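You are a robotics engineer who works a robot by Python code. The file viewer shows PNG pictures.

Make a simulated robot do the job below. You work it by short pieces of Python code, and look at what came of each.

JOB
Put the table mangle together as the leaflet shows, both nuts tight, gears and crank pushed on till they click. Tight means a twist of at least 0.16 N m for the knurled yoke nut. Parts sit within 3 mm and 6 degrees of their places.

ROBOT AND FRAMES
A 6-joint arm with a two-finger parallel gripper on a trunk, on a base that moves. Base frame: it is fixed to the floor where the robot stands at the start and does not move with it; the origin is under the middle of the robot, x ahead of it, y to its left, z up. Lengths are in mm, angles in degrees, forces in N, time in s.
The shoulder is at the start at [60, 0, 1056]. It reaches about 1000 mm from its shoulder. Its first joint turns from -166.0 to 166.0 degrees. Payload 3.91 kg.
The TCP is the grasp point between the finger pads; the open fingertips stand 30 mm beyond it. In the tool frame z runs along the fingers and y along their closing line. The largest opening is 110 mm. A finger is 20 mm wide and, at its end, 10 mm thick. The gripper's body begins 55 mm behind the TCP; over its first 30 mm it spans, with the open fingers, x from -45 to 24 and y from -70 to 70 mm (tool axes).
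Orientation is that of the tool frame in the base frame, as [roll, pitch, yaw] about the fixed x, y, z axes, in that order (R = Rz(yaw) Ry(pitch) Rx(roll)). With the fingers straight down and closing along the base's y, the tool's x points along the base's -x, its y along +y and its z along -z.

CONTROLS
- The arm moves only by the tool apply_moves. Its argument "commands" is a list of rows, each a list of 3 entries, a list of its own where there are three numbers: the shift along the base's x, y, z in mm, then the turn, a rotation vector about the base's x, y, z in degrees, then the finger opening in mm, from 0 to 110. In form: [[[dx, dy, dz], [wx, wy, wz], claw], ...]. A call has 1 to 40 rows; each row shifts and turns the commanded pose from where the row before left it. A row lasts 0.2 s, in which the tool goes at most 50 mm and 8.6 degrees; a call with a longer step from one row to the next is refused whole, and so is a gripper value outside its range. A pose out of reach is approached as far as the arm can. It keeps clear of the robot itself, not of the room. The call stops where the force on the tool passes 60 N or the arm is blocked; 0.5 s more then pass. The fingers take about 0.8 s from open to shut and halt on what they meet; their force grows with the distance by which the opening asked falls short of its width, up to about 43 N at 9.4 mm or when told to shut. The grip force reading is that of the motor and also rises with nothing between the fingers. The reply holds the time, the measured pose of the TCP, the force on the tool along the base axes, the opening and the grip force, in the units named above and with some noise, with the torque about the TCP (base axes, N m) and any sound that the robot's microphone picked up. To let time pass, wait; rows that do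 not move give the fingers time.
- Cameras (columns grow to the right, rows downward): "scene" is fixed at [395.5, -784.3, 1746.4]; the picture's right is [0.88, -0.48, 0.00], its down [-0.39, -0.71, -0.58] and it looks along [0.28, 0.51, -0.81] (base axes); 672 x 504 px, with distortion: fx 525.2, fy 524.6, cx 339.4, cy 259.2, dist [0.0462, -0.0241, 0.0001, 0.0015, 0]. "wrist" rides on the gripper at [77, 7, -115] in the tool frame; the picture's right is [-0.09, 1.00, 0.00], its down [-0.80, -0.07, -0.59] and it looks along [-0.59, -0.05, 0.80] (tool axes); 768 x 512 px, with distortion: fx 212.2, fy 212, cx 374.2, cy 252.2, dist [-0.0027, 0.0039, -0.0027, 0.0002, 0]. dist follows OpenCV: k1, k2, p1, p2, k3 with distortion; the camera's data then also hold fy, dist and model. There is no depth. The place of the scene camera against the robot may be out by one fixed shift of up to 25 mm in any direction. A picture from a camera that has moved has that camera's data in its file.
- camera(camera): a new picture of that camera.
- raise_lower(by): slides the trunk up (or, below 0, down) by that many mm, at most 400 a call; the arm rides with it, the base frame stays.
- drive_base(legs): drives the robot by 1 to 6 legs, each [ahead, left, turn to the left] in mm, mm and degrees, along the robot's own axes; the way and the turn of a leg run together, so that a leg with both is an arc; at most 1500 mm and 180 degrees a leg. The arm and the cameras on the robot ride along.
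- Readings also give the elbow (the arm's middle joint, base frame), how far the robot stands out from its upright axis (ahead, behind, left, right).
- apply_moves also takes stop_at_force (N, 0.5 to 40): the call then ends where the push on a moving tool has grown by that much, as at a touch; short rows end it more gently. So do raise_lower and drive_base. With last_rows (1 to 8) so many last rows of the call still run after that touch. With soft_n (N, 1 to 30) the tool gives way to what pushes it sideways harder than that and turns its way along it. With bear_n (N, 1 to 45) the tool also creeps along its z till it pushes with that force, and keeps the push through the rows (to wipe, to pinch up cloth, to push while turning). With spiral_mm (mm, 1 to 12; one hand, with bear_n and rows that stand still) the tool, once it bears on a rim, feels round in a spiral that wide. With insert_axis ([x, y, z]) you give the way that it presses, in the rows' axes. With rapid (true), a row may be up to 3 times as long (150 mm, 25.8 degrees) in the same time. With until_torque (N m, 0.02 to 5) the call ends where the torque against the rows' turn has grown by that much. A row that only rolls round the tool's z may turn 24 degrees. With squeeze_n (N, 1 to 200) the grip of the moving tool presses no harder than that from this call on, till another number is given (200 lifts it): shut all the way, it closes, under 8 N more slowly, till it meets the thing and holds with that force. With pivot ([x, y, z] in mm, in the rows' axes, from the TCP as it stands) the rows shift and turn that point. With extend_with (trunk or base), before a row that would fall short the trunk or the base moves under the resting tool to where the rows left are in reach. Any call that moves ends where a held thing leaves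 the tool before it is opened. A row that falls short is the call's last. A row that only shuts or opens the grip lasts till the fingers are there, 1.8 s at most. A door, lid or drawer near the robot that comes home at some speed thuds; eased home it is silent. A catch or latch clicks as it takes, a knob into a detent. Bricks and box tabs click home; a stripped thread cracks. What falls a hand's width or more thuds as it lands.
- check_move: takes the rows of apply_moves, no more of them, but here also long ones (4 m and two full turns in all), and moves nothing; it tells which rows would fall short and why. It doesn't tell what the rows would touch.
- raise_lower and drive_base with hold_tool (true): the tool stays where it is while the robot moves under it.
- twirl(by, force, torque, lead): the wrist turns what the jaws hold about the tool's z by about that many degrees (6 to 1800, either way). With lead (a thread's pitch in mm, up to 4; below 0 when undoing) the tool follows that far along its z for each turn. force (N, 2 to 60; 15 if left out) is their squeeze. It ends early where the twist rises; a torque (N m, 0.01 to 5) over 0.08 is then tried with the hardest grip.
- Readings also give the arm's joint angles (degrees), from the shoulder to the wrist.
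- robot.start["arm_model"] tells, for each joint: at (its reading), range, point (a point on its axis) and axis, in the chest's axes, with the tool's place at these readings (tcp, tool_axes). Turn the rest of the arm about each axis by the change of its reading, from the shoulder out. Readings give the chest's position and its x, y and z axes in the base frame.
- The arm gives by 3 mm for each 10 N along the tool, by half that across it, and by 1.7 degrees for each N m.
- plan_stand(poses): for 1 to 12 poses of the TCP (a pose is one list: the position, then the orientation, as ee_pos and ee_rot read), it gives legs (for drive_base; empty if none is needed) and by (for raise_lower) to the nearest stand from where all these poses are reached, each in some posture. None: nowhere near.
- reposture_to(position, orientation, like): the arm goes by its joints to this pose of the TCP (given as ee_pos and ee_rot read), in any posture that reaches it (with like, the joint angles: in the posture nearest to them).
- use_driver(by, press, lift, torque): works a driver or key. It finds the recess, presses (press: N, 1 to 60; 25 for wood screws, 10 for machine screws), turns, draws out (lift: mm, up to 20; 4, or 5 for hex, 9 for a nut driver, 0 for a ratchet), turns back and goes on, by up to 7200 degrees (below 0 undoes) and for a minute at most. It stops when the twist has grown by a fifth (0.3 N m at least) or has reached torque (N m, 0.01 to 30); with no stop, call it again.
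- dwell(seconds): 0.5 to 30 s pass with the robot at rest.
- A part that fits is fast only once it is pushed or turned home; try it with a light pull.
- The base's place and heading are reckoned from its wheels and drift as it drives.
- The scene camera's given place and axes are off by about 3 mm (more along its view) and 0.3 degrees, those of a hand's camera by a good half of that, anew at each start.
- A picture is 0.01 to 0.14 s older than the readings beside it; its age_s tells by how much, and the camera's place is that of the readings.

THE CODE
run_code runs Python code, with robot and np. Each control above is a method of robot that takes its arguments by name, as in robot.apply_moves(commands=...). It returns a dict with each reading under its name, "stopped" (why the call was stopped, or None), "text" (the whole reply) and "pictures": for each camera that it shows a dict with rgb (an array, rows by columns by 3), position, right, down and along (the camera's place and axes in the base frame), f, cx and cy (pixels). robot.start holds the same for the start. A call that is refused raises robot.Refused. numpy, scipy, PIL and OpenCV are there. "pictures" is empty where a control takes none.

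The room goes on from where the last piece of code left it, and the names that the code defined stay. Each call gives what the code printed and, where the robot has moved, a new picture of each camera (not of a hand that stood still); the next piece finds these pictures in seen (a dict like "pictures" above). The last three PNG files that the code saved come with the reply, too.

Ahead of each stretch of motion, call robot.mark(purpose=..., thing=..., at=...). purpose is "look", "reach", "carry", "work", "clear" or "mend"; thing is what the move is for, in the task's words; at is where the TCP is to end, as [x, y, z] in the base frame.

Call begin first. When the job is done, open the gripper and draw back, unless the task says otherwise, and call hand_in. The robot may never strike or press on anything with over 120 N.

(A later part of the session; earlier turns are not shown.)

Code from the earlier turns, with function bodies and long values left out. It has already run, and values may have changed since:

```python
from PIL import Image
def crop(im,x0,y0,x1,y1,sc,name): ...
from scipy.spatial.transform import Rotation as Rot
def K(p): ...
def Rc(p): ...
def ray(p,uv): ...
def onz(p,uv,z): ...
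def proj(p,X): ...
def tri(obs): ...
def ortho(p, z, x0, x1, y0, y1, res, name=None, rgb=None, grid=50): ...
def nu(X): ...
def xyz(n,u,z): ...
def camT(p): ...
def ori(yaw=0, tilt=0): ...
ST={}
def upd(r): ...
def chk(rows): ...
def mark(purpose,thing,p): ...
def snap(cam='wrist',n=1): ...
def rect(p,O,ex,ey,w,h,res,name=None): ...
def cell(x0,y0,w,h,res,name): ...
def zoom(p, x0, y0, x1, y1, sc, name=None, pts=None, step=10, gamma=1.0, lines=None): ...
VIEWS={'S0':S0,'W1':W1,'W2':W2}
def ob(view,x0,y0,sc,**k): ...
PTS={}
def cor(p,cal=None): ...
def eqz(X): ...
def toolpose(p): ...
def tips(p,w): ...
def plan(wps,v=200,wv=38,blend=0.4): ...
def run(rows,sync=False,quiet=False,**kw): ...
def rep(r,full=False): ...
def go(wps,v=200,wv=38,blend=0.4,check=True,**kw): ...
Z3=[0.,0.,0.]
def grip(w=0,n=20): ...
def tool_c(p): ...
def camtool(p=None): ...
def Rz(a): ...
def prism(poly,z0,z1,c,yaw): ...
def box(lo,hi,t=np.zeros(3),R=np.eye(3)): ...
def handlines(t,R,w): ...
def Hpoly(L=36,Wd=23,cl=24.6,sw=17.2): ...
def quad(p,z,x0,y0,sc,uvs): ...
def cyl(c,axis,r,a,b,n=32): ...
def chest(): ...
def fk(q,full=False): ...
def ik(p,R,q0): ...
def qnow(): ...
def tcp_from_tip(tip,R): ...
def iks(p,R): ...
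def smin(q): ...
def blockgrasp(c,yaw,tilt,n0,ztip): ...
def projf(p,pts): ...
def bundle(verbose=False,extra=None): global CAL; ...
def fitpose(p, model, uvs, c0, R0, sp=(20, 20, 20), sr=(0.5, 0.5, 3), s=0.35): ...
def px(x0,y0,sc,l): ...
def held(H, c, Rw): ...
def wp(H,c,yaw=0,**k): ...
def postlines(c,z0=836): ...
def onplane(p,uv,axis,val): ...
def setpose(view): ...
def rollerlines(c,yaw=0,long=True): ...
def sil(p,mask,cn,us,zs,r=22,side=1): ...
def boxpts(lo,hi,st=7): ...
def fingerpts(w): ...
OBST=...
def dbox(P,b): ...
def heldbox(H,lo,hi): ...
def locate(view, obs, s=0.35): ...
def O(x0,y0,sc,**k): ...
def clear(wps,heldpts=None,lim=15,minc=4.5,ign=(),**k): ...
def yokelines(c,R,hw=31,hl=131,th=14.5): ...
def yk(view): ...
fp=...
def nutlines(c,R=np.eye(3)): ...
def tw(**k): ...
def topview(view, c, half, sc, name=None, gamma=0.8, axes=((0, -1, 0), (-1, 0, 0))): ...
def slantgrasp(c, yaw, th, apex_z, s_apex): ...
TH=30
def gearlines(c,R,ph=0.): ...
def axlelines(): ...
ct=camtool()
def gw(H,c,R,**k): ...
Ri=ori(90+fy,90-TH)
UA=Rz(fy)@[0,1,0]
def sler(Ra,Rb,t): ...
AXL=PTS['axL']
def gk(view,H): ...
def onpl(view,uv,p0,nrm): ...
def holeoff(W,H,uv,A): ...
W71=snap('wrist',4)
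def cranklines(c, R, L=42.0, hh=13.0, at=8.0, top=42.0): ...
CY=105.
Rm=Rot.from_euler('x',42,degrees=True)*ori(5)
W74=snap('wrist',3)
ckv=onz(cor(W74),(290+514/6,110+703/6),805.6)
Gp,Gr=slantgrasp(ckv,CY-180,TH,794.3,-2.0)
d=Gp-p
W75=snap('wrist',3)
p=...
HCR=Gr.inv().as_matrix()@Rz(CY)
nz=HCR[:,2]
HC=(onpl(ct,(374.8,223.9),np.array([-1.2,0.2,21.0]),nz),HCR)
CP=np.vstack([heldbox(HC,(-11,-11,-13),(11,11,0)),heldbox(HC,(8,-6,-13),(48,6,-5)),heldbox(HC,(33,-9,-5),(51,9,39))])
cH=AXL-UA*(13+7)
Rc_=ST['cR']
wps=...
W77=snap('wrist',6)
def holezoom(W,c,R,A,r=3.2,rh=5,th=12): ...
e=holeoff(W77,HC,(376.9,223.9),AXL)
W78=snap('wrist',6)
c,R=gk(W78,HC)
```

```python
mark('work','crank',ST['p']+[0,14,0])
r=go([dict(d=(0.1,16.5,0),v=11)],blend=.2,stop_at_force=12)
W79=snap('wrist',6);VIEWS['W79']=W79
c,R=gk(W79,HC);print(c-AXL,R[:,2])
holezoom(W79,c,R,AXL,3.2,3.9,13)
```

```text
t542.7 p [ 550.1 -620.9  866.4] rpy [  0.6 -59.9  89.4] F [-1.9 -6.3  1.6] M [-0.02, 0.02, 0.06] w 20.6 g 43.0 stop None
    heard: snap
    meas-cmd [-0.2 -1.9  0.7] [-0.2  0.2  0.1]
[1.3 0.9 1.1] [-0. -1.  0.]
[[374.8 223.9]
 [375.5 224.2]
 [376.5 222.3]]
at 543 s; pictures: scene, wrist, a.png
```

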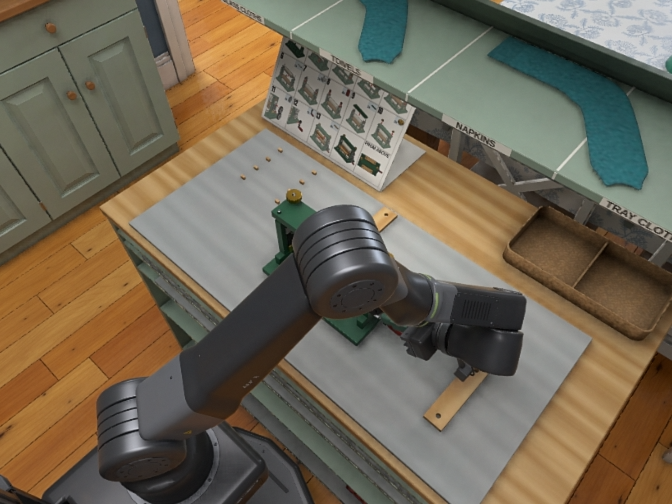

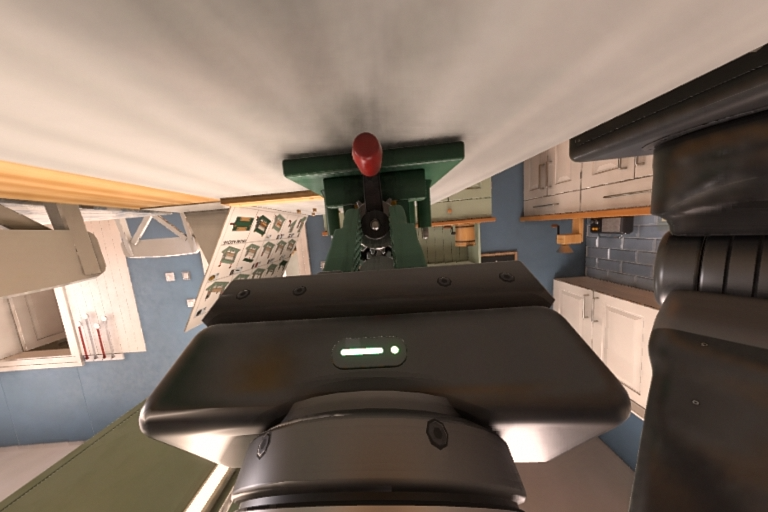

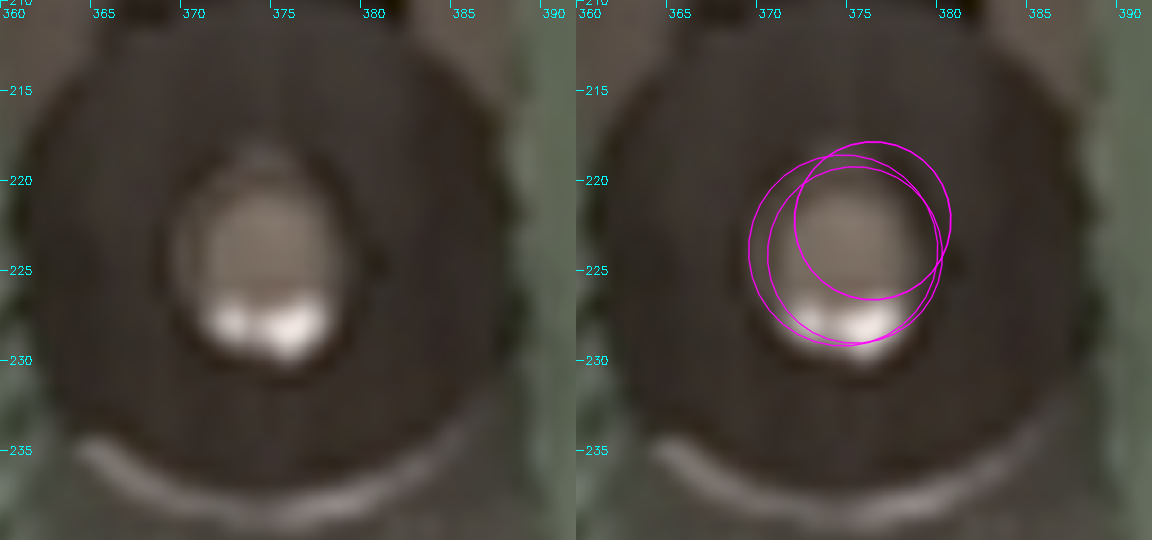

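```python
u0=ST['p'][1]
rows=plan([dict(d=(0,-5.0,0),v=5)],blend=.2)
r=run(rows+[[Z3,Z3,0.]]*3);print(ST['p'][1]-u0,r['mean force'])
for k in('b1F','b1B','b2F','b2B','pegFR','pegFL','pegBR','pegBL','baseFR','baseFL','baseBR','baseBL'):print(k,np.round(PTS[k],1))
c2=(PTS['b2F']+PTS['b2B'])/2;c1=(PTS['b1F']+PTS['b1B'])/2
a=np.hstack([topview(VIEWS[v],c2,88,3.4) for v in('W53','W40')]);b=np.hstack([topview(VIEWS[v],c1,88,3.4) for v in('W43','W48')])
Image.fromarray(np.vstack([a,b])).save('c.png')
```

```text
t544.6 p [ 550.1 -620.9  866.3] rpy [  0.6 -60.1  89.4] F [-1.2  3.7  3.4] M [0.04, 0.04, 0.05] w 20.6 g 43.0 stop None
    mean force: [-2.52, 2.61, 3.24]
    meas-cmd [-0.2  3.1  0.6] [0.  0.2 0.1]
0.0 [-2.52, 2.61, 3.24]
b1F [ 658.2 -412.8  802.3]
b1B [ 777.9 -414.9  802.5]
b2F [ 468.5 -781.4  802.4]
b2B [ 588.9 -784.4  802.3]
pegFR [ 497.7 -506.   874.8]
pegFL [ 498.2 -386.2  875.1]
pegBR [ 605.6 -506.4  875.1]
pegBL [ 605.8 -386.9  875. ]
baseFR [ 477.6 -579.6  809.8]
baseFL [ 478.5 -312.4  809.8]
baseBR [ 625.  -580.6  810. ]
baseBL [ 625.8 -313.4  809.8]
at 545 s; pictures: scene, wrist, c.png
```

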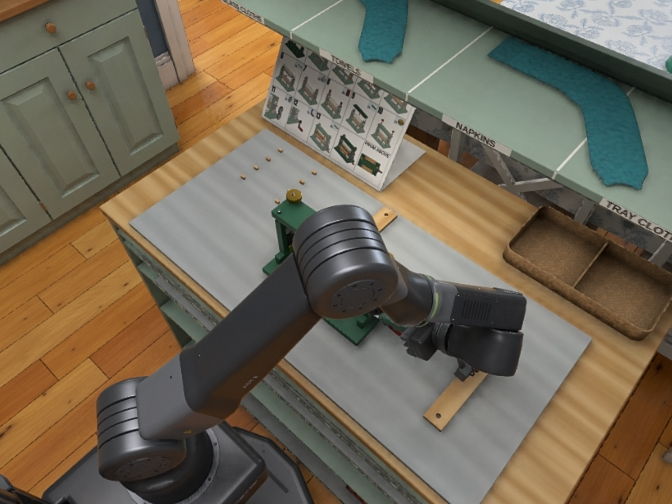

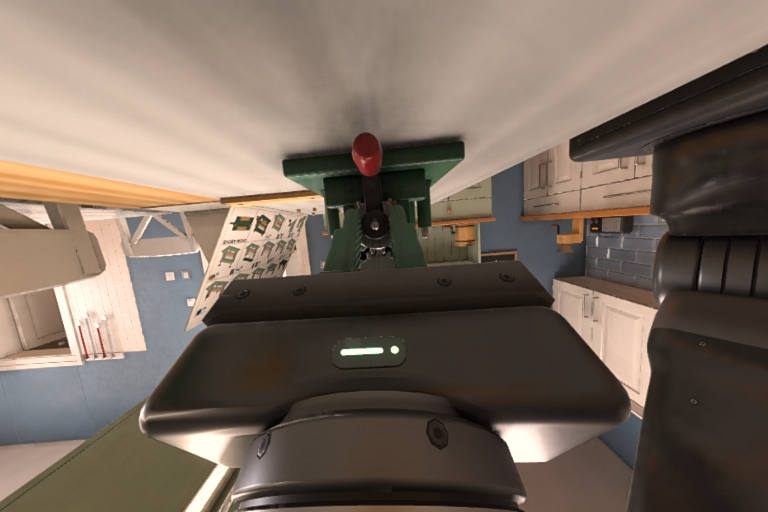

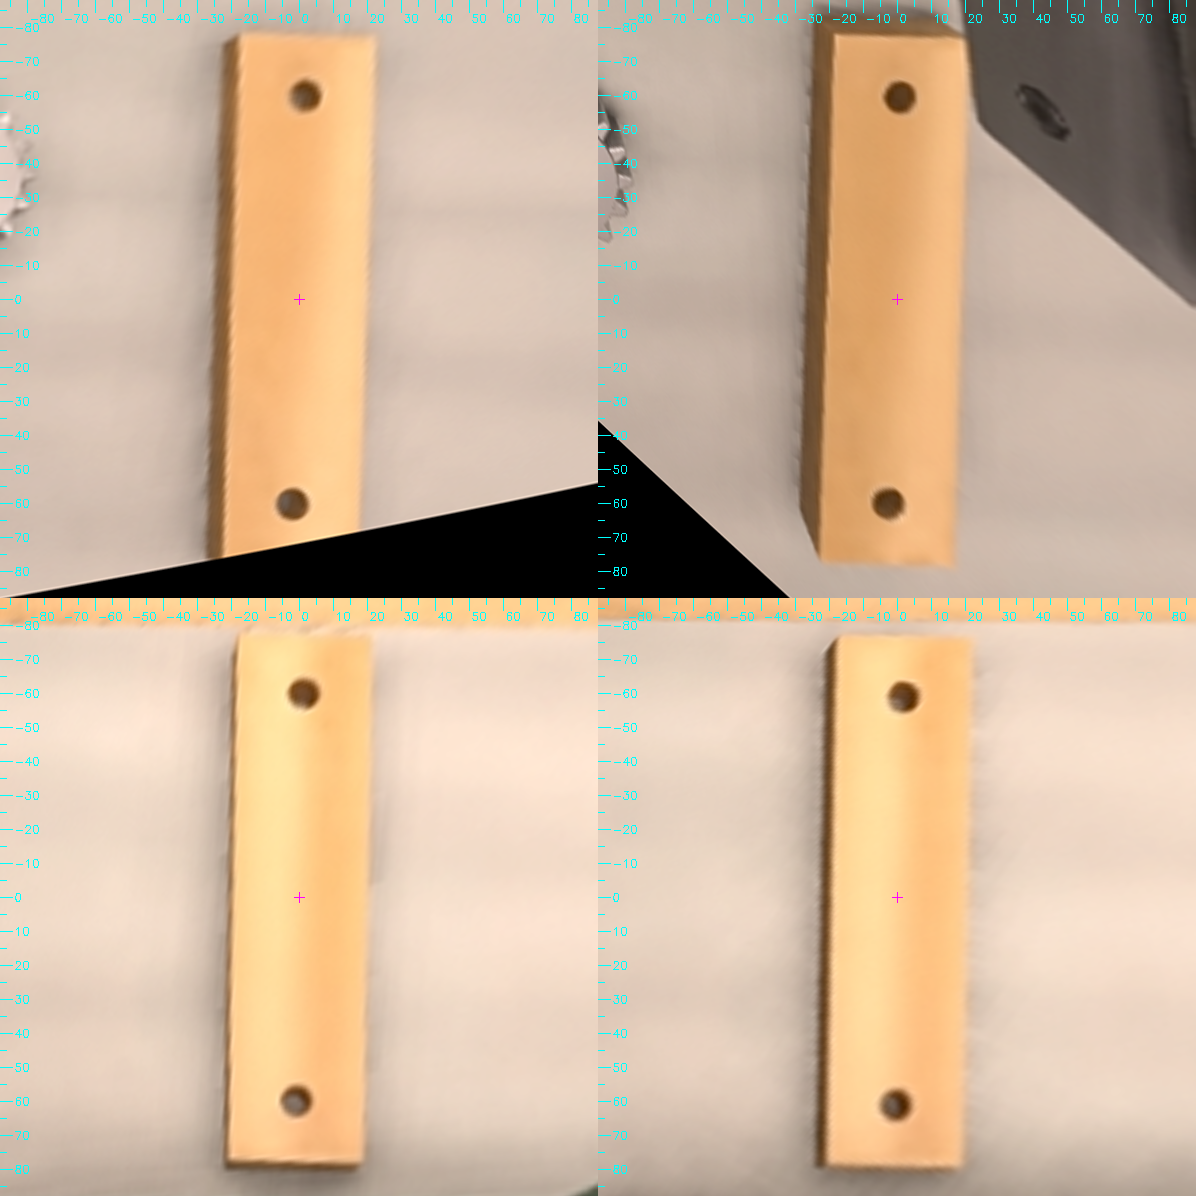

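```python
X=np.array([1.,0,0])
for nm,uv in dict(tipin=(290+767/6.5,130+480/6.5),tipout=(290+850/6.5,130+480/6.5),o1=(290+868/6.5,130+510/6.5),stepin=(290+895/6.5,130+588/6.5),stepout=(290+948/6.5,130+597/6.5),o2=(290+1000/6.5,130+712/6.5),o3=(290+1090/6.5,130+872/6.5)).items():
    print(nm,[np.round(onpl(ct,uv,np.array([x,0,0.]),X)-[0,24.4,0],1).tolist() for x in(10,8)])
for nm,uv in dict(tipin=(290+325/6.5,130+520/6.5),tipout=(290+255/6.5,130+527/6.5),o1=(290+235/6.5,130+553/6.5),stepin=(290+207/6.5,130+640/6.5),stepout=(290+147/6.5,130+660/6.5),o2=(290+110/6.5,130+765/6.5),o3=(290+28/6.5,130+930/6.5)).items():
    print(nm,[np.round(onpl(ct,uv,np.array([x,0,0.]),X)+[0,24.4,0],1).tolist() for x in(10,8)])
pg=PTS['pegBR']
topview(VIEWS['W57'],pg+[0,0,-8],16,30,'a.png',gamma=.7,axes=((1,0,0),(0,0,-1)))
topview(W71,pg+[0,0,-8],16,30,'b.png',gamma=.7,axes=((1,0,0),(0,0,-1)))
topview(VIEWS['W58'],PTS['b2F'],16,30,'c.png',gamma=.7)
```

```text
tipin [[10.0, 1.0, 27.2], [8.0, 1.5, 31.6]]
tipout [[10.0, 9.9, 25.3], [8.0, 10.7, 29.7]]
o1 [[10.0, 10.4, 17.6], [8.0, 11.2, 21.7]]
stepin [[10.0, 9.7, 0.3], [8.0, 10.6, 3.9]]
stepout [[10.0, 14.2, -2.2], [8.0, 15.1, 1.3]]
o2 [[10.0, 13.9, -21.9], [8.0, 14.8, -19.0]]
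o3 [[10.0, 14.7, -42.7], [8.0, 15.7, -40.4]]
tipin [[10.0, -0.2, 26.6], [8.0, -1.1, 30.9]]
tipout [[10.0, -8.2, 26.3], [8.0, -9.4, 30.6]]
o1 [[10.0, -9.4, 20.0], [8.0, -10.6, 24.2]]
stepin [[10.0, -8.7, 1.0], [8.0, -9.9, 4.6]]
stepout [[10.0, -14.1, -2.0], [8.0, -15.4, 1.5]]
o2 [[10.0, -13.2, -19.7], [8.0, -14.5, -16.8]]
o3 [[10.0, -14.0, -41.0], [8.0, -15.4, -38.6]]
at 545 s; pictures: a.png, b.png, c.png
```

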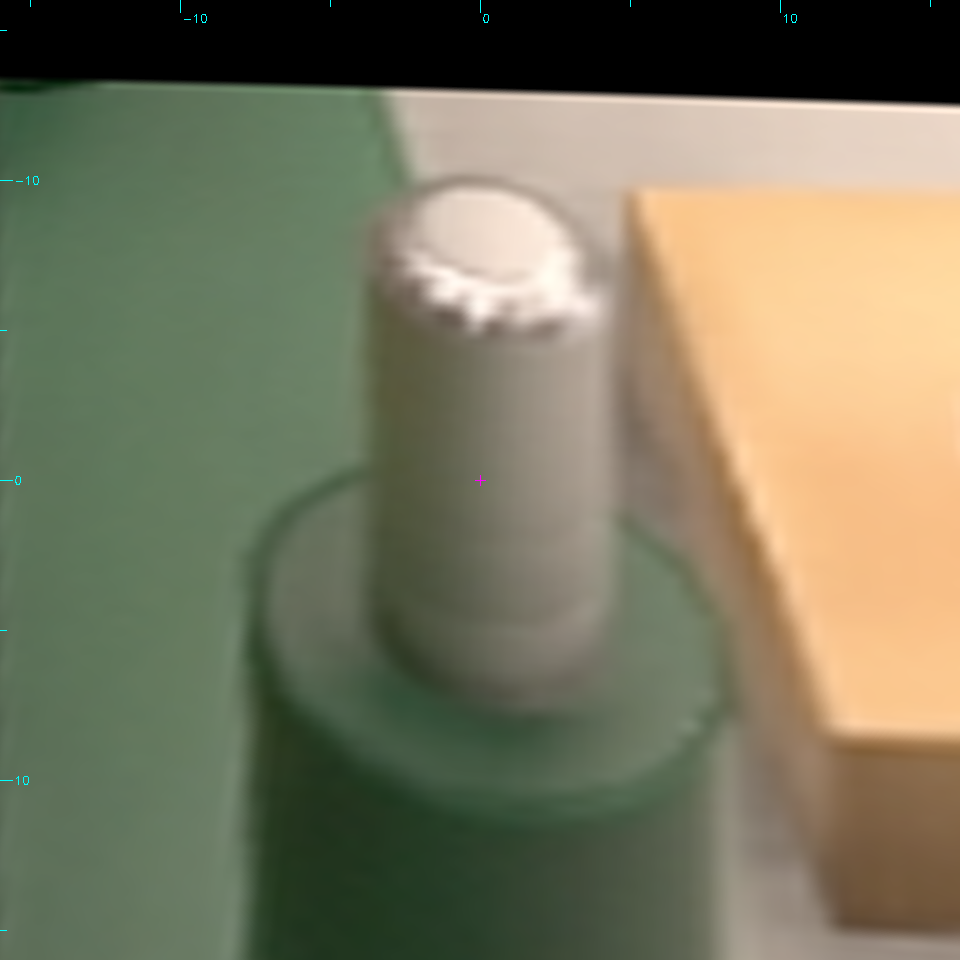

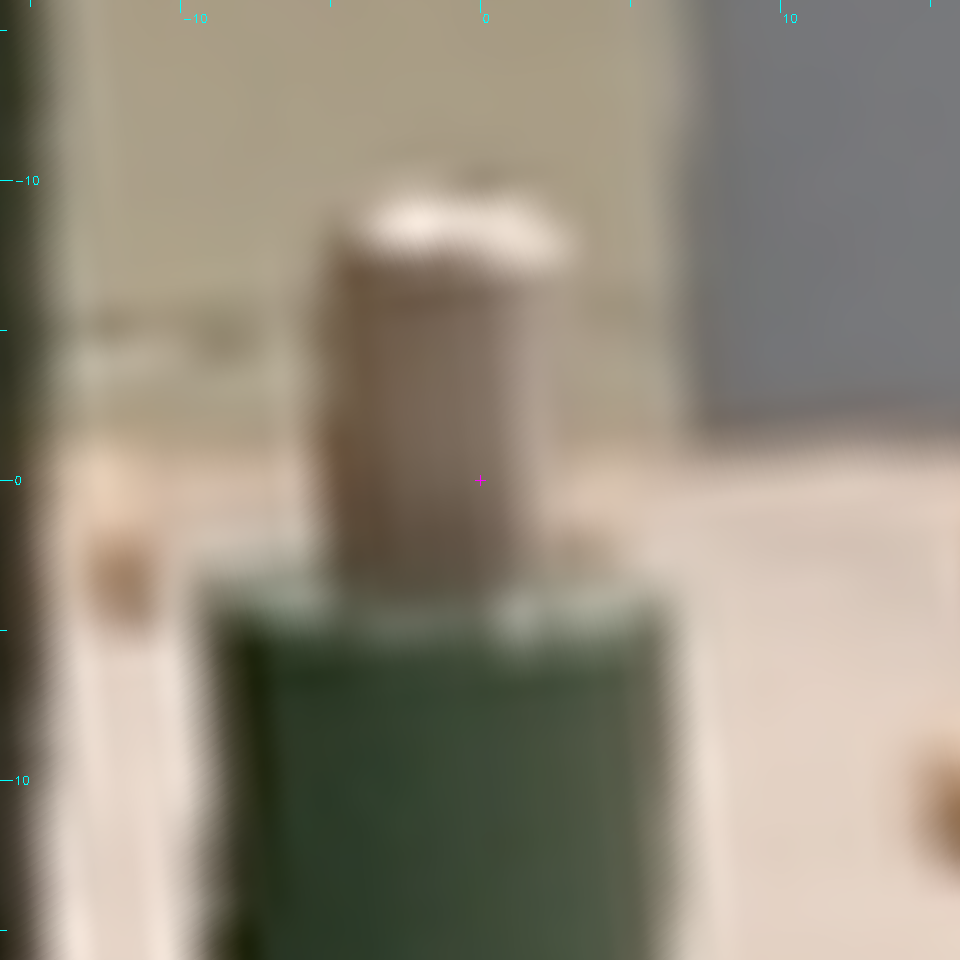

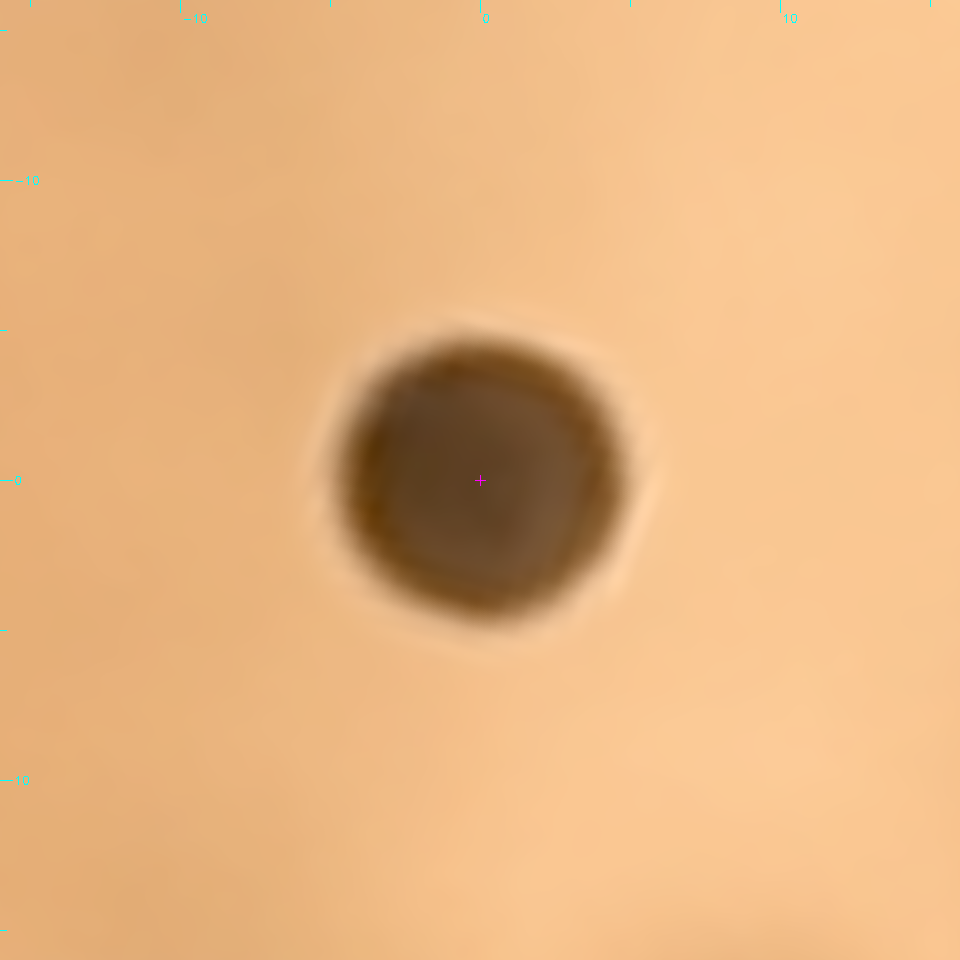

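```python
def clr2(al,l,t,w=40,dn=0):
    a=np.radians(al);ey=np.array([np.cos(a),np.sin(a)]);eh=np.array([-np.sin(a),np.cos(a)]);o=np.array([-53.8+dn,875-l])
    pr=[(w/2,0),(w/2+10,0),(w/2+10,26),(w/2+15.5,28),(w/2+15.5,85),(70,85),(70,115)]
    P=np.vstack([np.linspace(pr[i],pr[i+1],80) for i in range(len(pr)-1)]);Q=o+P[:,:1]*ey+(P[:,1:]+t)*eh
    dr=(np.linalg.norm(Q-[0,900.4],axis=1)-22).min()
    d=np.maximum(np.array([-29,946.5])-Q,Q-[29,962.5]);dy=np.where((d>0).any(1),np.linalg.norm(np.maximum(d,0),axis=1),d.max(1))
    return round(dr,1),round(dy[:320].min(),1),round(dy[320:].min(),1)
for al in(12,14,16,18): print(al,[clr2(al,l,3.5,w) for l,w in((-4,40),(4,40),(6.5,40),(6.5,46))])
OBST['crank']=np.array([[540,-604,806],[562,-590,867]]);OBST['handle']=np.array([[542,-642,805],[560,-598,823]])
del OBST['board2']
e2=PTS['b2B']-PTS['b2F'];y2=np.degrees(np.arctan2(e2[1],e2[0]));print(y2)
Gp=np.r_[c2[:2],825.6];Gr=ori(y2)
Rc_=ST['cR']
wps=[dict(p=ST['cp']+[0,-34,22],w=46,v=120),dict(p=(538,-745,900),R=sler(Rc_,Gr,.55),w=60,v=200),dict(p=Gp+[0,0,45],R=Gr,v=200),dict(p=Gp+[0,0,22],v=100)]
cw=ST['cw'];ST['cw']=38.
clear(wps+[dict(p=Gp)],lim=30,ign=('fing-table',),wv=41);ST['cw']=cw
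mark('clear','crank',wps[0]['p'])
run([[Z3,Z3,38.]])
W80=snap('wrist',3);VIEWS['W80']=W80
mark('reach','board',Gp)
go(wps,wv=41)
W81=snap('wrist',3);VIEWS['W81']=W81
Bm=np.array([[60,0,0],[-60,0,0.]])
def boardlines(c,R): return box((-78,-20,-10),(78,20,0),c,R)+[cyl(c+R@m,R[:,2],4.7,0,0)[0] for m in Bm]
zoom(cor(W81),270,40,480,280,4.5,'a.png',lines=boardlines(c2,Rz(y2)),gamma=.9)
zoom(cor(W81),500,100,768,330,4.5,'b.png',pts=fp,gamma=.6)
```

```text
12 [(np.float64(5.1), np.float64(2.8), np.float64(12.0)), (np.float64(5.1), np.float64(4.5), np.float64(4.2)), (np.float64(4.4), np.float64(5.0), np.float64(1.7)), (np.float64(1.7), np.float64(2.0), np.float64(1.7))]
14 [(np.float64(5.4), np.float64(4.9), np.float64(13.5)), (np.float64(6.7), np.float64(6.8), np.float64(5.7)), (np.float64(5.9), np.float64(7.4), np.float64(3.3)), (np.float64(3.4), np.float64(4.4), np.float64(3.3))]
16 [(np.float64(5.6), np.float64(6.9), np.float64(15.1)), (np.float64(7.8), np.float64(9.2), np.float64(7.4)), (np.float64(7.5), np.float64(9.8), np.float64(5.0)), (np.float64(5.0), np.float64(6.8), np.float64(5.0))]
18 [(np.float64(5.8), np.float64(8.9), np.float64(16.8)), (np.float64(8.3), np.float64(11.4), np.float64(9.1)), (np.float64(9.0), np.float64(12.2), np.float64(6.8)), (np.float64(6.0), np.float64(9.2), np.float64(6.8))]
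-1.425214083299102
19 rows; {'fing-table': (2.6, 18), 'fing-postFR': (25.0, 0), 'fing-postBR': (25.1, 0), 'fing-axles': (12.9, 0), 'fing-gearL': (3.6, 0), 'fing-gearU': (15.0, 0), 'fing-crank': (7.9, 0), 'fing-handle': (22.4, 0)}
q min [  29.   40.    0.   69.   -0.   51. -135.] max [ 37.  53.   0.  83.  48.  98. -27.] smin 0.46
Traceback (most recent call last):
  File "code151", line 16, in <module>
    clear(wps+[dict(p=Gp)],lim=30,ign=('fing-table',),wv=41);ST['cw']=cw
    ~~~~~^^^^^^^^^^^^^^^^^^^^^^^^^^^^^^^^^^^^^^^^^^^^^^^^^^^
  File "code84", line 21, in clear
    if bad: raise RuntimeError('too near %s'%bad)
            ^^^^^^^^^^^^^^^^^^^^^^^^^^^^^^^^^^^^^
RuntimeError: too near [('fing', 'gearL')]
at 545 s; pictures: none, as the robot has not moved
```

```python
mark('clear','crank',wps[0]['p'])
run([[Z3,Z3,38.]])
W80=snap('wrist',3);VIEWS['W80']=W80
mark('reach','board',Gp)
go(wps,wv=41)
W81=snap('wrist',3);VIEWS['W81']=W81
Bm=np.array([[60,0,0],[-60,0,0.]])
def boardlines(c,R): return box((-78,-20,-10),(78,20,0),c,R)+[cyl(c+R@m,R[:,2],4.7,0,0)[0] for m in Bm]
zoom(cor(W81),270,40,480,280,4.5,'a.png',lines=boardlines(c2,Rz(y2)),gamma=.9)
zoom(cor(W81),500,100,768,330,4.5,'b.png',pts=fp,gamma=.6)
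```

```text
t545.8 p [ 550.5 -621.   866.7] rpy [  0.7 -60.   89.4] F [ 0.5 -0.3  0.2] M [-0.02, 0.02, -0.05] w 38.0 g 0.1 stop None
    mean force: [-0.77, -0.04, -0.09]
    meas-cmd [0.2 3.  1. ] [-0.1  0.2  0.2]
t549.8 p [ 528.5 -783.5  846.7] rpy [ 0.2  0.2 -1.1] F [ 0.3 -0.4  0.5] M [0.0, 0.0, -0.02] w 59.4 g 0.0 stop None
    meas-cmd [-0.2 -0.6 -0.9] [0.2 0.2 0.3]
at 550 s; pictures: scene, wrist, a.png, b.png
```

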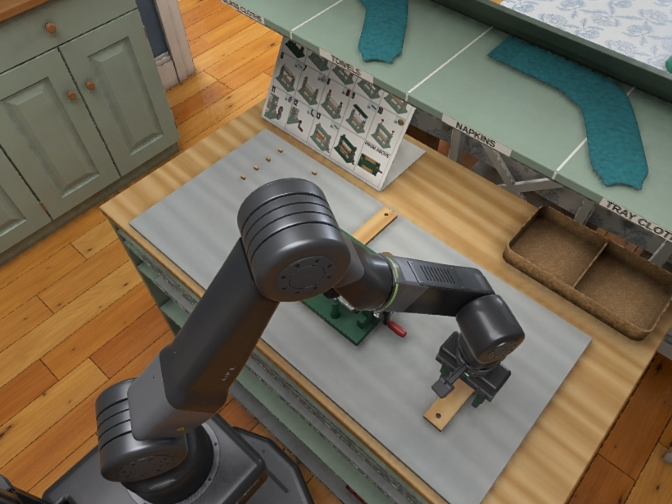

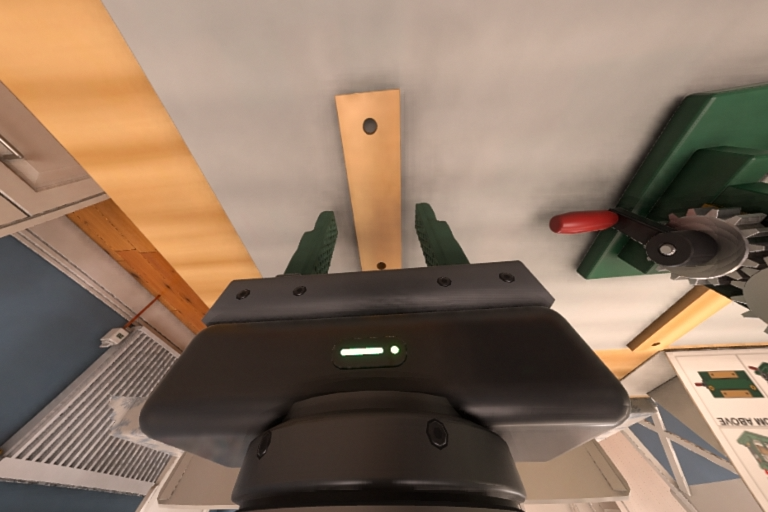

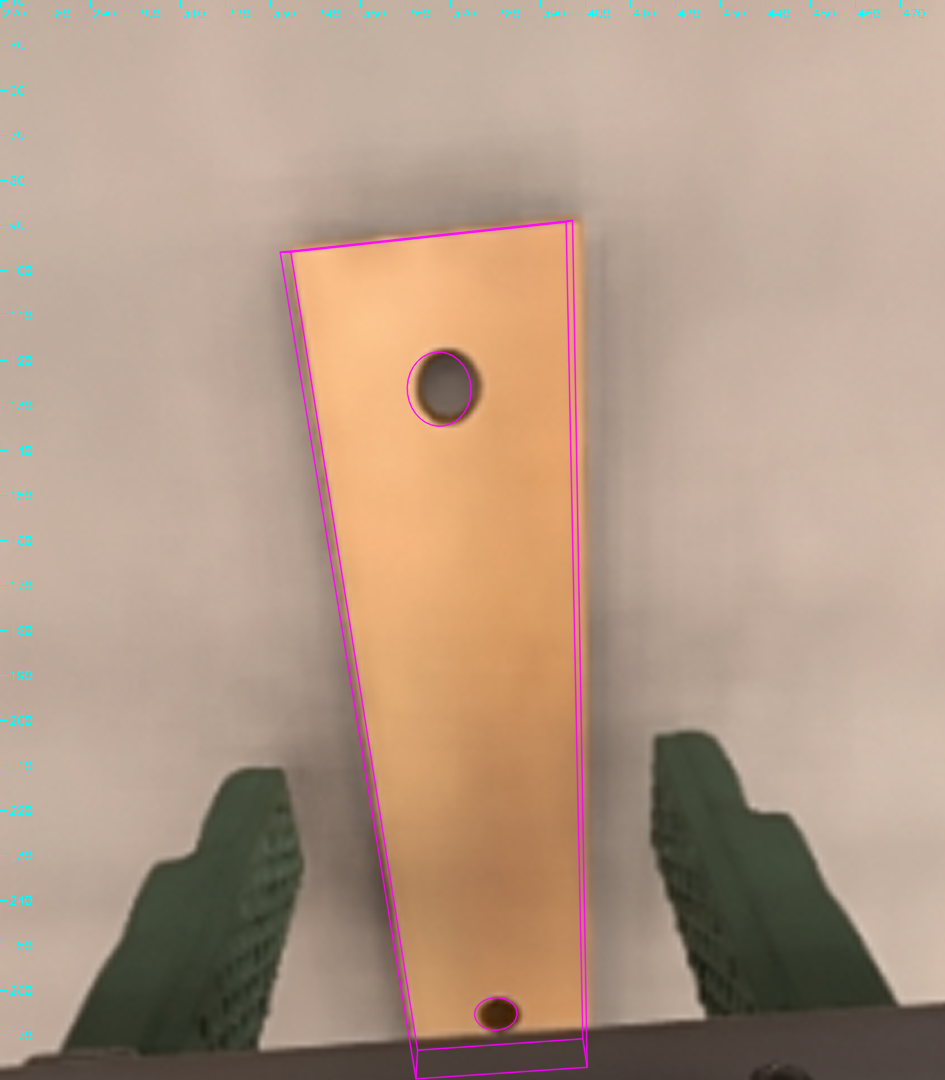

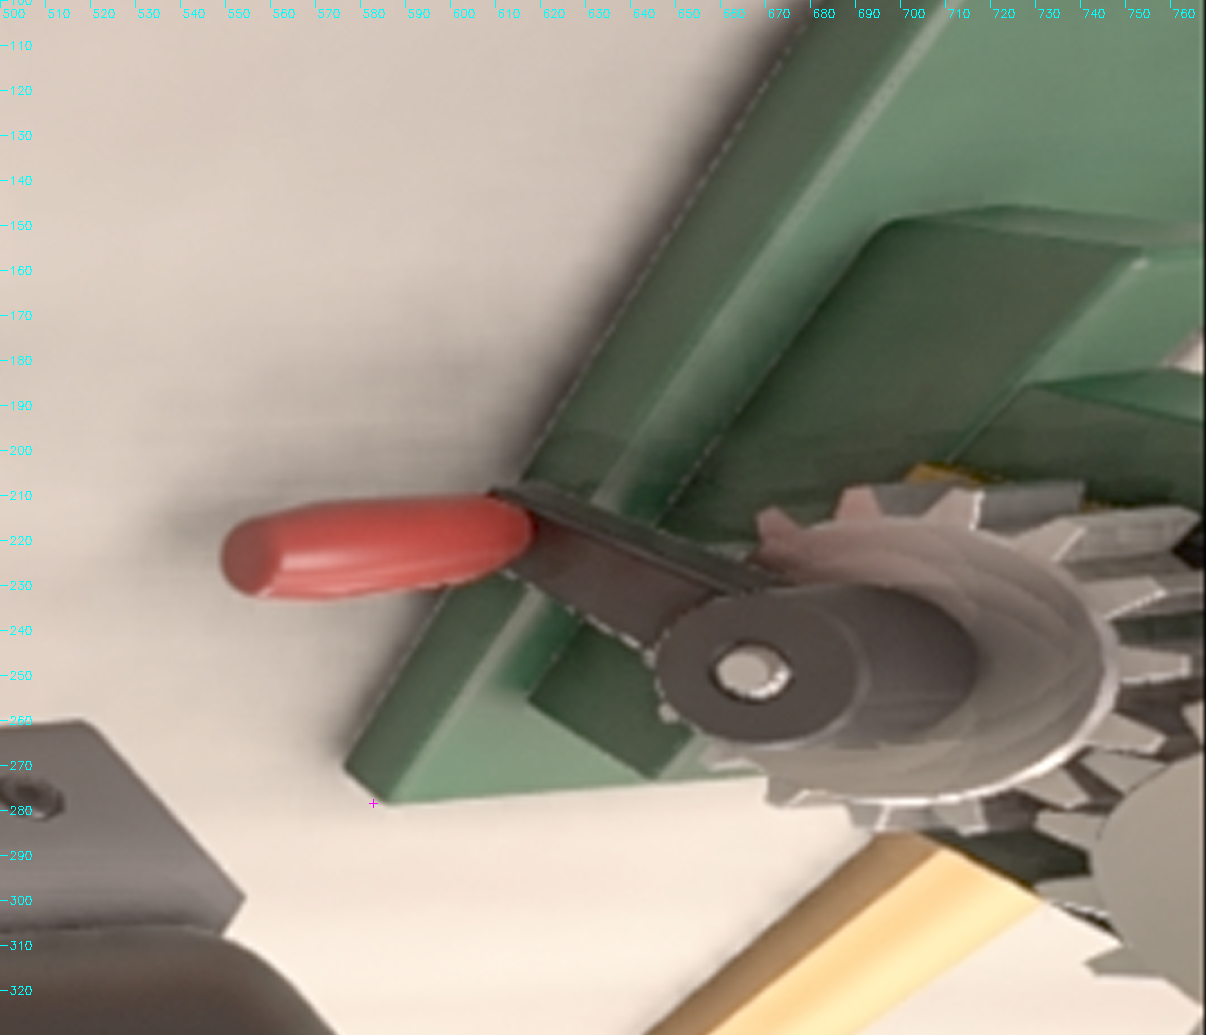

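```python
eb=e2/np.linalg.norm(e2);eb[2]=0
cv=(onz(cor(W81),(270+448/4.5,40+387/4.5),802.4)+onz(cor(W81),(270+499/4.5,40+1014/4.5),802.4))/2;print(cv)
Gp=np.r_[(cv+eb*22)[:2],825.8]
p,R=toolpose(W81);d=Gp-p;print(d)
mark('reach','board',Gp)
go([dict(d=d*[1,.8,0]+[0,0,-8],w=54,v=70),dict(d=(0,0,d[2]+8),v=40)],blend=.2)
grip(0,25)
W82=snap('wrist',3);VIEWS['W82']=W82
p,R=toolpose(W82);print(p,R.T@(cv-p))
zoom(cor(W82),270,40,480,280,4.5,'a.png',lines=boardlines(cv,Rz(y2)),gamma=.9)
```

```text
[ 528.7 -781.8  802.4]
[ 22.8   1.2 -21.5]
t551.3 p [ 550.1 -781.4  823.6] rpy [-0.1 -0.  -1.1] F [-0.8  0.3  1. ] M [0.01, 0.02, -0.03] w 53.6 g 0.0 stop None
    meas-cmd [-1.3  0.7 -2.2] [-0.2 -0.1  0.2]
t552.4 p [ 551.8 -781.7  825.1] rpy [ 0.   0.1 -1.1] F [ 0.3 -0.1  0. ] M [-0.03, -0.02, -0.02] w 38.9 g 24.6 stop None
    mean force: [0.15, 0.15, -0.17]
    meas-cmd [0.8 0.2 0.1] [-0.   0.1  0.1]
[ 551.9 -783.   825.4] [23.2  0.7 23.1]
at 552 s; pictures: scene, wrist, a.png
```

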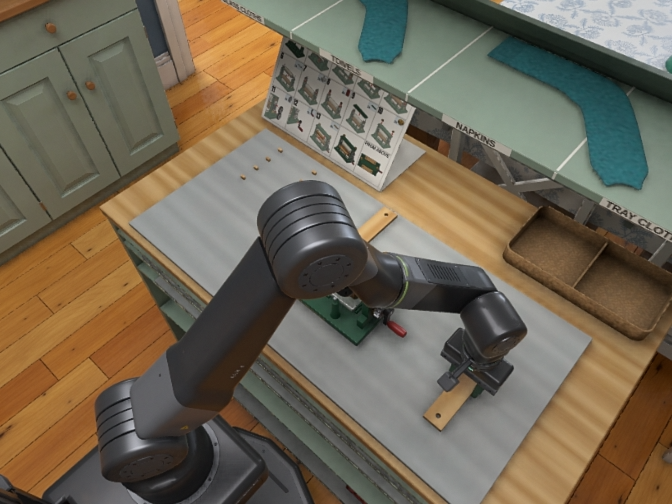

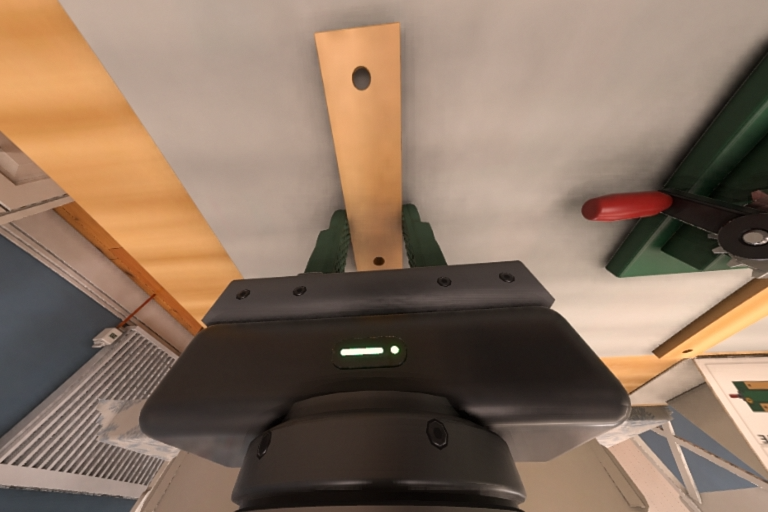

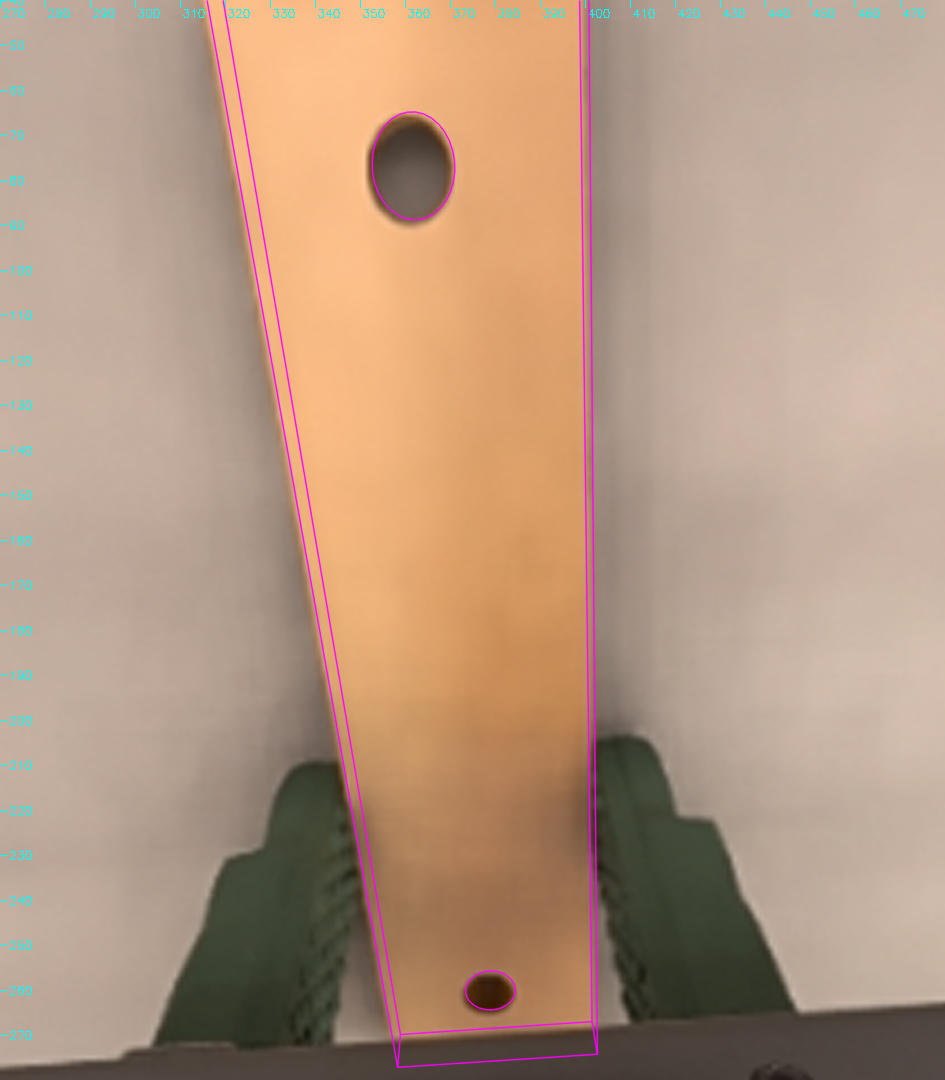

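```python
HB=fitpose(ct,Bm,px(270,40,4.5,[(489,993),(410,169)]),np.array([23.2,0.3,23.1]),ori(0).inv().as_matrix(),sp=(2,1,.7),sr=(.2,.2,.5))
print(HB[0])
BP=heldbox(HB,(-78,-20,-10),(78,20,0))
def bpose(H,pa,pb,al,dz,dn=0.,du=0.):
    # al>0: board's top leans toward the robot; dz: height of the underside's middle over the peg tips
    m=(pa+pb)/2;e=pb-pa;yw=np.degrees(np.arctan2(e[1],e[0]))
    Rw=Rot.from_euler('y',-al,degrees=True).as_matrix()@Rz(yw)
    c=m+[dn+0.4*np.sign(al),du,dz]+Rw[:,2]*10
    p,R=held(H,c,Rw);return dict(p=p,R=R)
PA,PB=PTS['pegFR'],PTS['pegFL'];AL=14.
end=bpose(HB,PA,PB,AL,5);print(end['p'])
Rc_=ST['cR']
wps=[dict(d=(0,0,45),v=130),dict(p=(470,-700,920),R=sler(Rc_,end['R'],.45),v=220),dict(**bpose(HB,PA,PB,AL,20,-50,-40),v=220),dict(**bpose(HB,PA,PB,AL,9,-12),v=120),dict(**end,v=50)]
clear(wps,BP,lim=25,ign=('fing-table','held-peg','fing-rollers','held-rollers'),wv=41)
mark('carry','board',bpose(HB,PA,PB,AL,-5)['p'])
go(wps,wv=41)
W83=snap('wrist',4);VIEWS['W83']=W83
c,R=gk(W83,HB)
for m,k in zip(Bm,('pegFL','pegFR')): print(k,np.round(c+R@(m+[0,0,-10])-PTS[k],2))
zoom(cor(W83),220,10,500,280,4.2,'a.png',lines=boardlines(c,R),pts=fp,gamma=.8)
```

```text
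fit d [-0.26, 0.12, -0.48, 0.0, -0.04, 0.15] res px [0.2 0.1]
[22.9  0.4 22.6]
[ 490.9 -423.2  911.7]
19 rows; {'body-yoke': (13.6, 18), 'fing-table': (4.2, 0), 'fing-pegFL': (22.1, 18), 'fing-rollers': (2.7, 18), 'fing-rollers2': (5.8, 18), 'fing-rollers3': (13.8, 18), 'fing-yoke': (2.1, 18), 'fing-axleU': (17.1, 18), 'held-table': (1.6, 0), 'held-postFR': (14.0, 10), 'held-pegFR': (3.8, 18), 'held-pegFL': (3.9, 18), 'held-rollers': (11.4, 18), 'held-rollers2': (16.9, 18), 'held-rollers3': (24.9, 18), 'held-gearL': (21.3, 9), 'held-gearU': (14.5, 9)}
q min [-20.  12.   0.  79.  -8.  36. -70.] max [ 27.  47.   0. 118.  -0.  57. -26.] smin 0.28
Traceback (most recent call last):
  File "code154", line 14, in <module>
    clear(wps,BP,lim=25,ign=('fing-table','held-peg','fing-rollers','held-rollers'),wv=41)
    ~~~~~^^^^^^^^^^^^^^^^^^^^^^^^^^^^^^^^^^^^^^^^^^^^^^^^^^^^^^^^^^^^^^^^^^^^^^^^^^^^^^^^^
  File "code84", line 21, in clear
    if bad: raise RuntimeError('too near %s'%bad)
            ^^^^^^^^^^^^^^^^^^^^^^^^^^^^^^^^^^^^^
RuntimeError: too near [('fing', 'yoke')]
at 552 s; pictures: none, as the robot has not moved
```

```python
AL=16.
end=bpose(HB,PA,PB,AL,5.5)
wps=[dict(d=(0,0,45),v=130),dict(p=(462,-700,920),R=sler(Rc_,end['R'],.5),v=220),dict(**bpose(HB,PA,PB,AL,20,-48,-40),v=220),dict(**bpose(HB,PA,PB,AL,9,-12),v=120),dict(**end,v=50)]
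clear(wps,BP,lim=25,minc=3.5,ign=('fing-table','held-peg','fing-rollers','held-rollers'),wv=41)
mark('carry','board',bpose(HB,PA,PB,AL,-5)['p'])
go(wps,wv=41)
W83=snap('wrist',4);VIEWS['W83']=W83
c,R=gk(W83,HB)
for m,k in zip(Bm,('pegFL','pegFR')): print(k,np.round(c+R@(m+[0,0,-10])-PTS[k],2))
zoom(cor(W83),220,10,500,280,4.2,'a.png',lines=boardlines(c,R),pts=fp,gamma=.8)
```

```text
19 rows; {'body-yoke': (15.7, 18), 'fing-table': (4.2, 0), 'fing-pegFL': (22.0, 18), 'fing-rollers': (3.1, 18), 'fing-rollers2': (6.9, 18), 'fing-rollers3': (14.9, 18), 'fing-yoke': (4.1, 18), 'fing-axleU': (18.8, 18), 'held-table': (1.6, 0), 'held-postFR': (19.1, 10), 'held-pegFR': (3.9, 18), 'held-pegFL': (4.1, 18), 'held-rollers': (11.6, 18), 'held-rollers2': (17.1, 18), 'held-gearU': (19.9, 10)}
q min [-20.  11.   0.  79. -10.  33. -71.] max [ 27.  47.   0. 119.  -0.  57. -26.] smin 0.25
t557.1 p [ 491.7 -423.6  912.8] rpy [-15.8  -0.1  89.8] F [ 0.1  0.1 -1.3] M [0.03, 0.03, -0.02] w 38.9 g 24.6 stop None
    meas-cmd [ 1.9 -0.5  0.9] [ 0.1  0.2 -0.1]
pegFL [3.5 0.4 5.3]
pegFR [3.2 0.2 5.5]
at 557 s; pictures: scene, wrist, a.png
```

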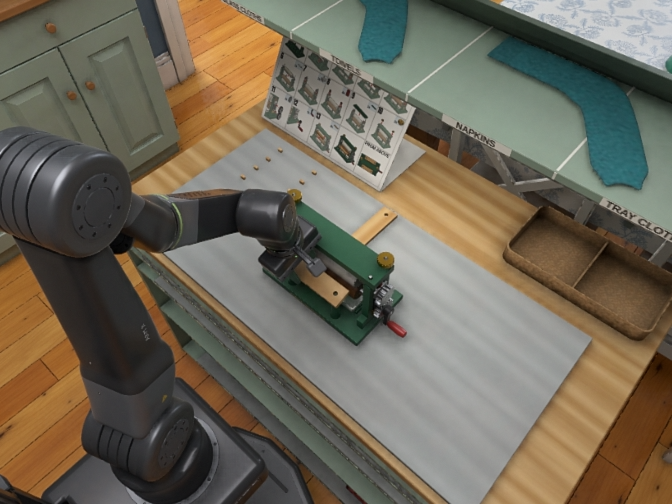

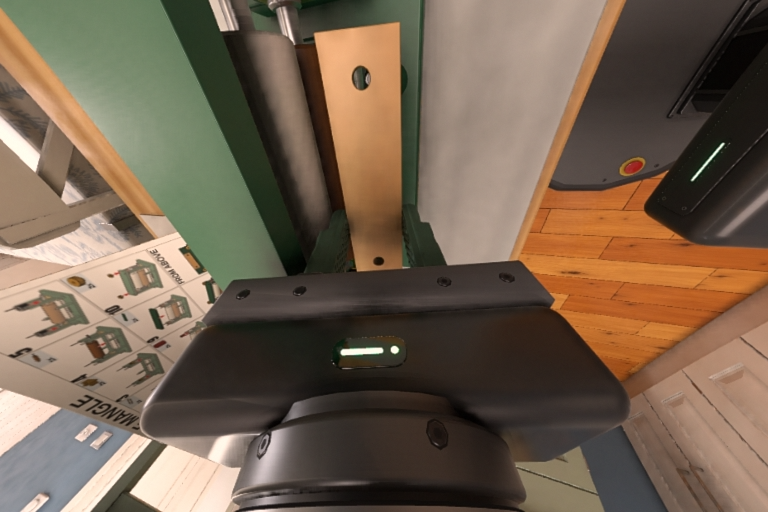

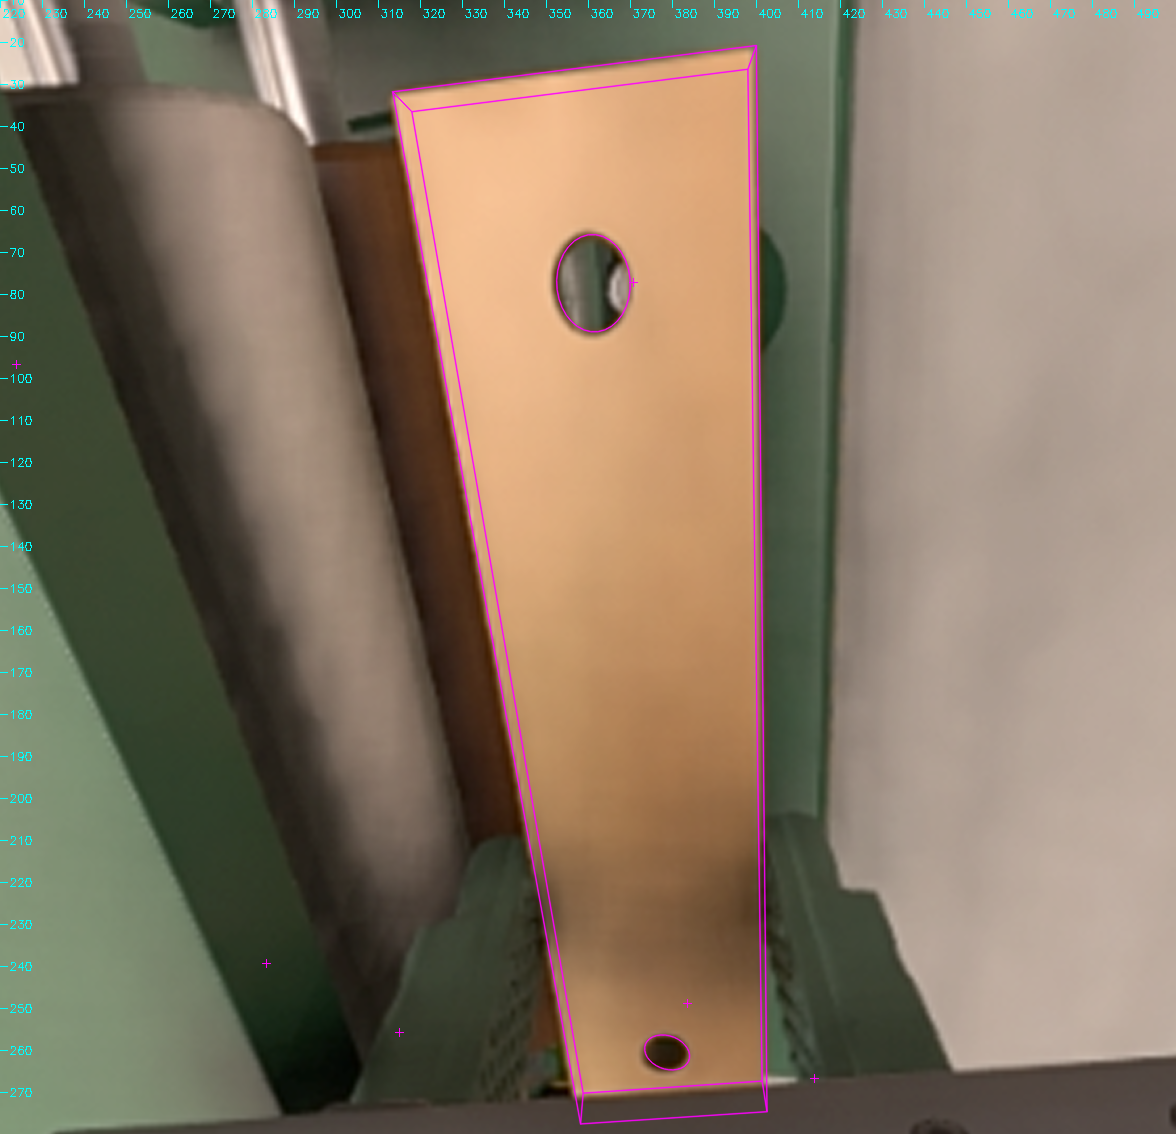

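```python
go([dict(d=(-2.2,0,-2.3))],v=15,blend=.2)
W84=snap('wrist',5);VIEWS['W84']=W84
def bzoom(W,H,keys):
    c,R=gk(W,H)
    for m,k in zip(Bm,keys): print(k,np.round(c+R@(m+[0,0,-10])-PTS[k],2))
    L=sum([cyl(c+R@m,R[:,2],4.6,-10,0)+cyl(PTS[k],(0,0,1),2.8,0,0)[:1]+cyl(PTS[k],(0,0,1),4,-1.2,0)[:1] for m,k in zip(Bm,keys)],[])
    ims=[]
    for m in Bm[::-1]:
        x,y=np.round(projf(cor(W),[c+R@m])[0]).astype(int)
        ims.append(np.hstack([zoom(cor(W),x-18,y-16,x+18,y+16,15,gamma=.6,step=5,lines=l_) for l_ in(None,L)]))
    Image.fromarray(np.vstack(ims)).save('a.png');print(projf(cor(W),[PTS[k] for k in keys]))
bzoom(W84,HB,('pegFL','pegFR'))
```

```text
t558.1 p [ 487.7 -425.   909.9] rpy [-15.8  -0.1  89.8] F [-1.  -0.1 -0.8] M [0.02, 0.0, -0.02] w 38.9 g 24.4 stop None
    meas-cmd [-0.6 -1.7 -0. ] [ 0.1  0.1 -0. ]
pegFL [-0.8 -3.3  2.9]
pegFR [-1.1 -3.5  3.2]
[[378.7 254.3]
 [362.7  87.1]]
at 558 s; pictures: scene, wrist, a.png
```

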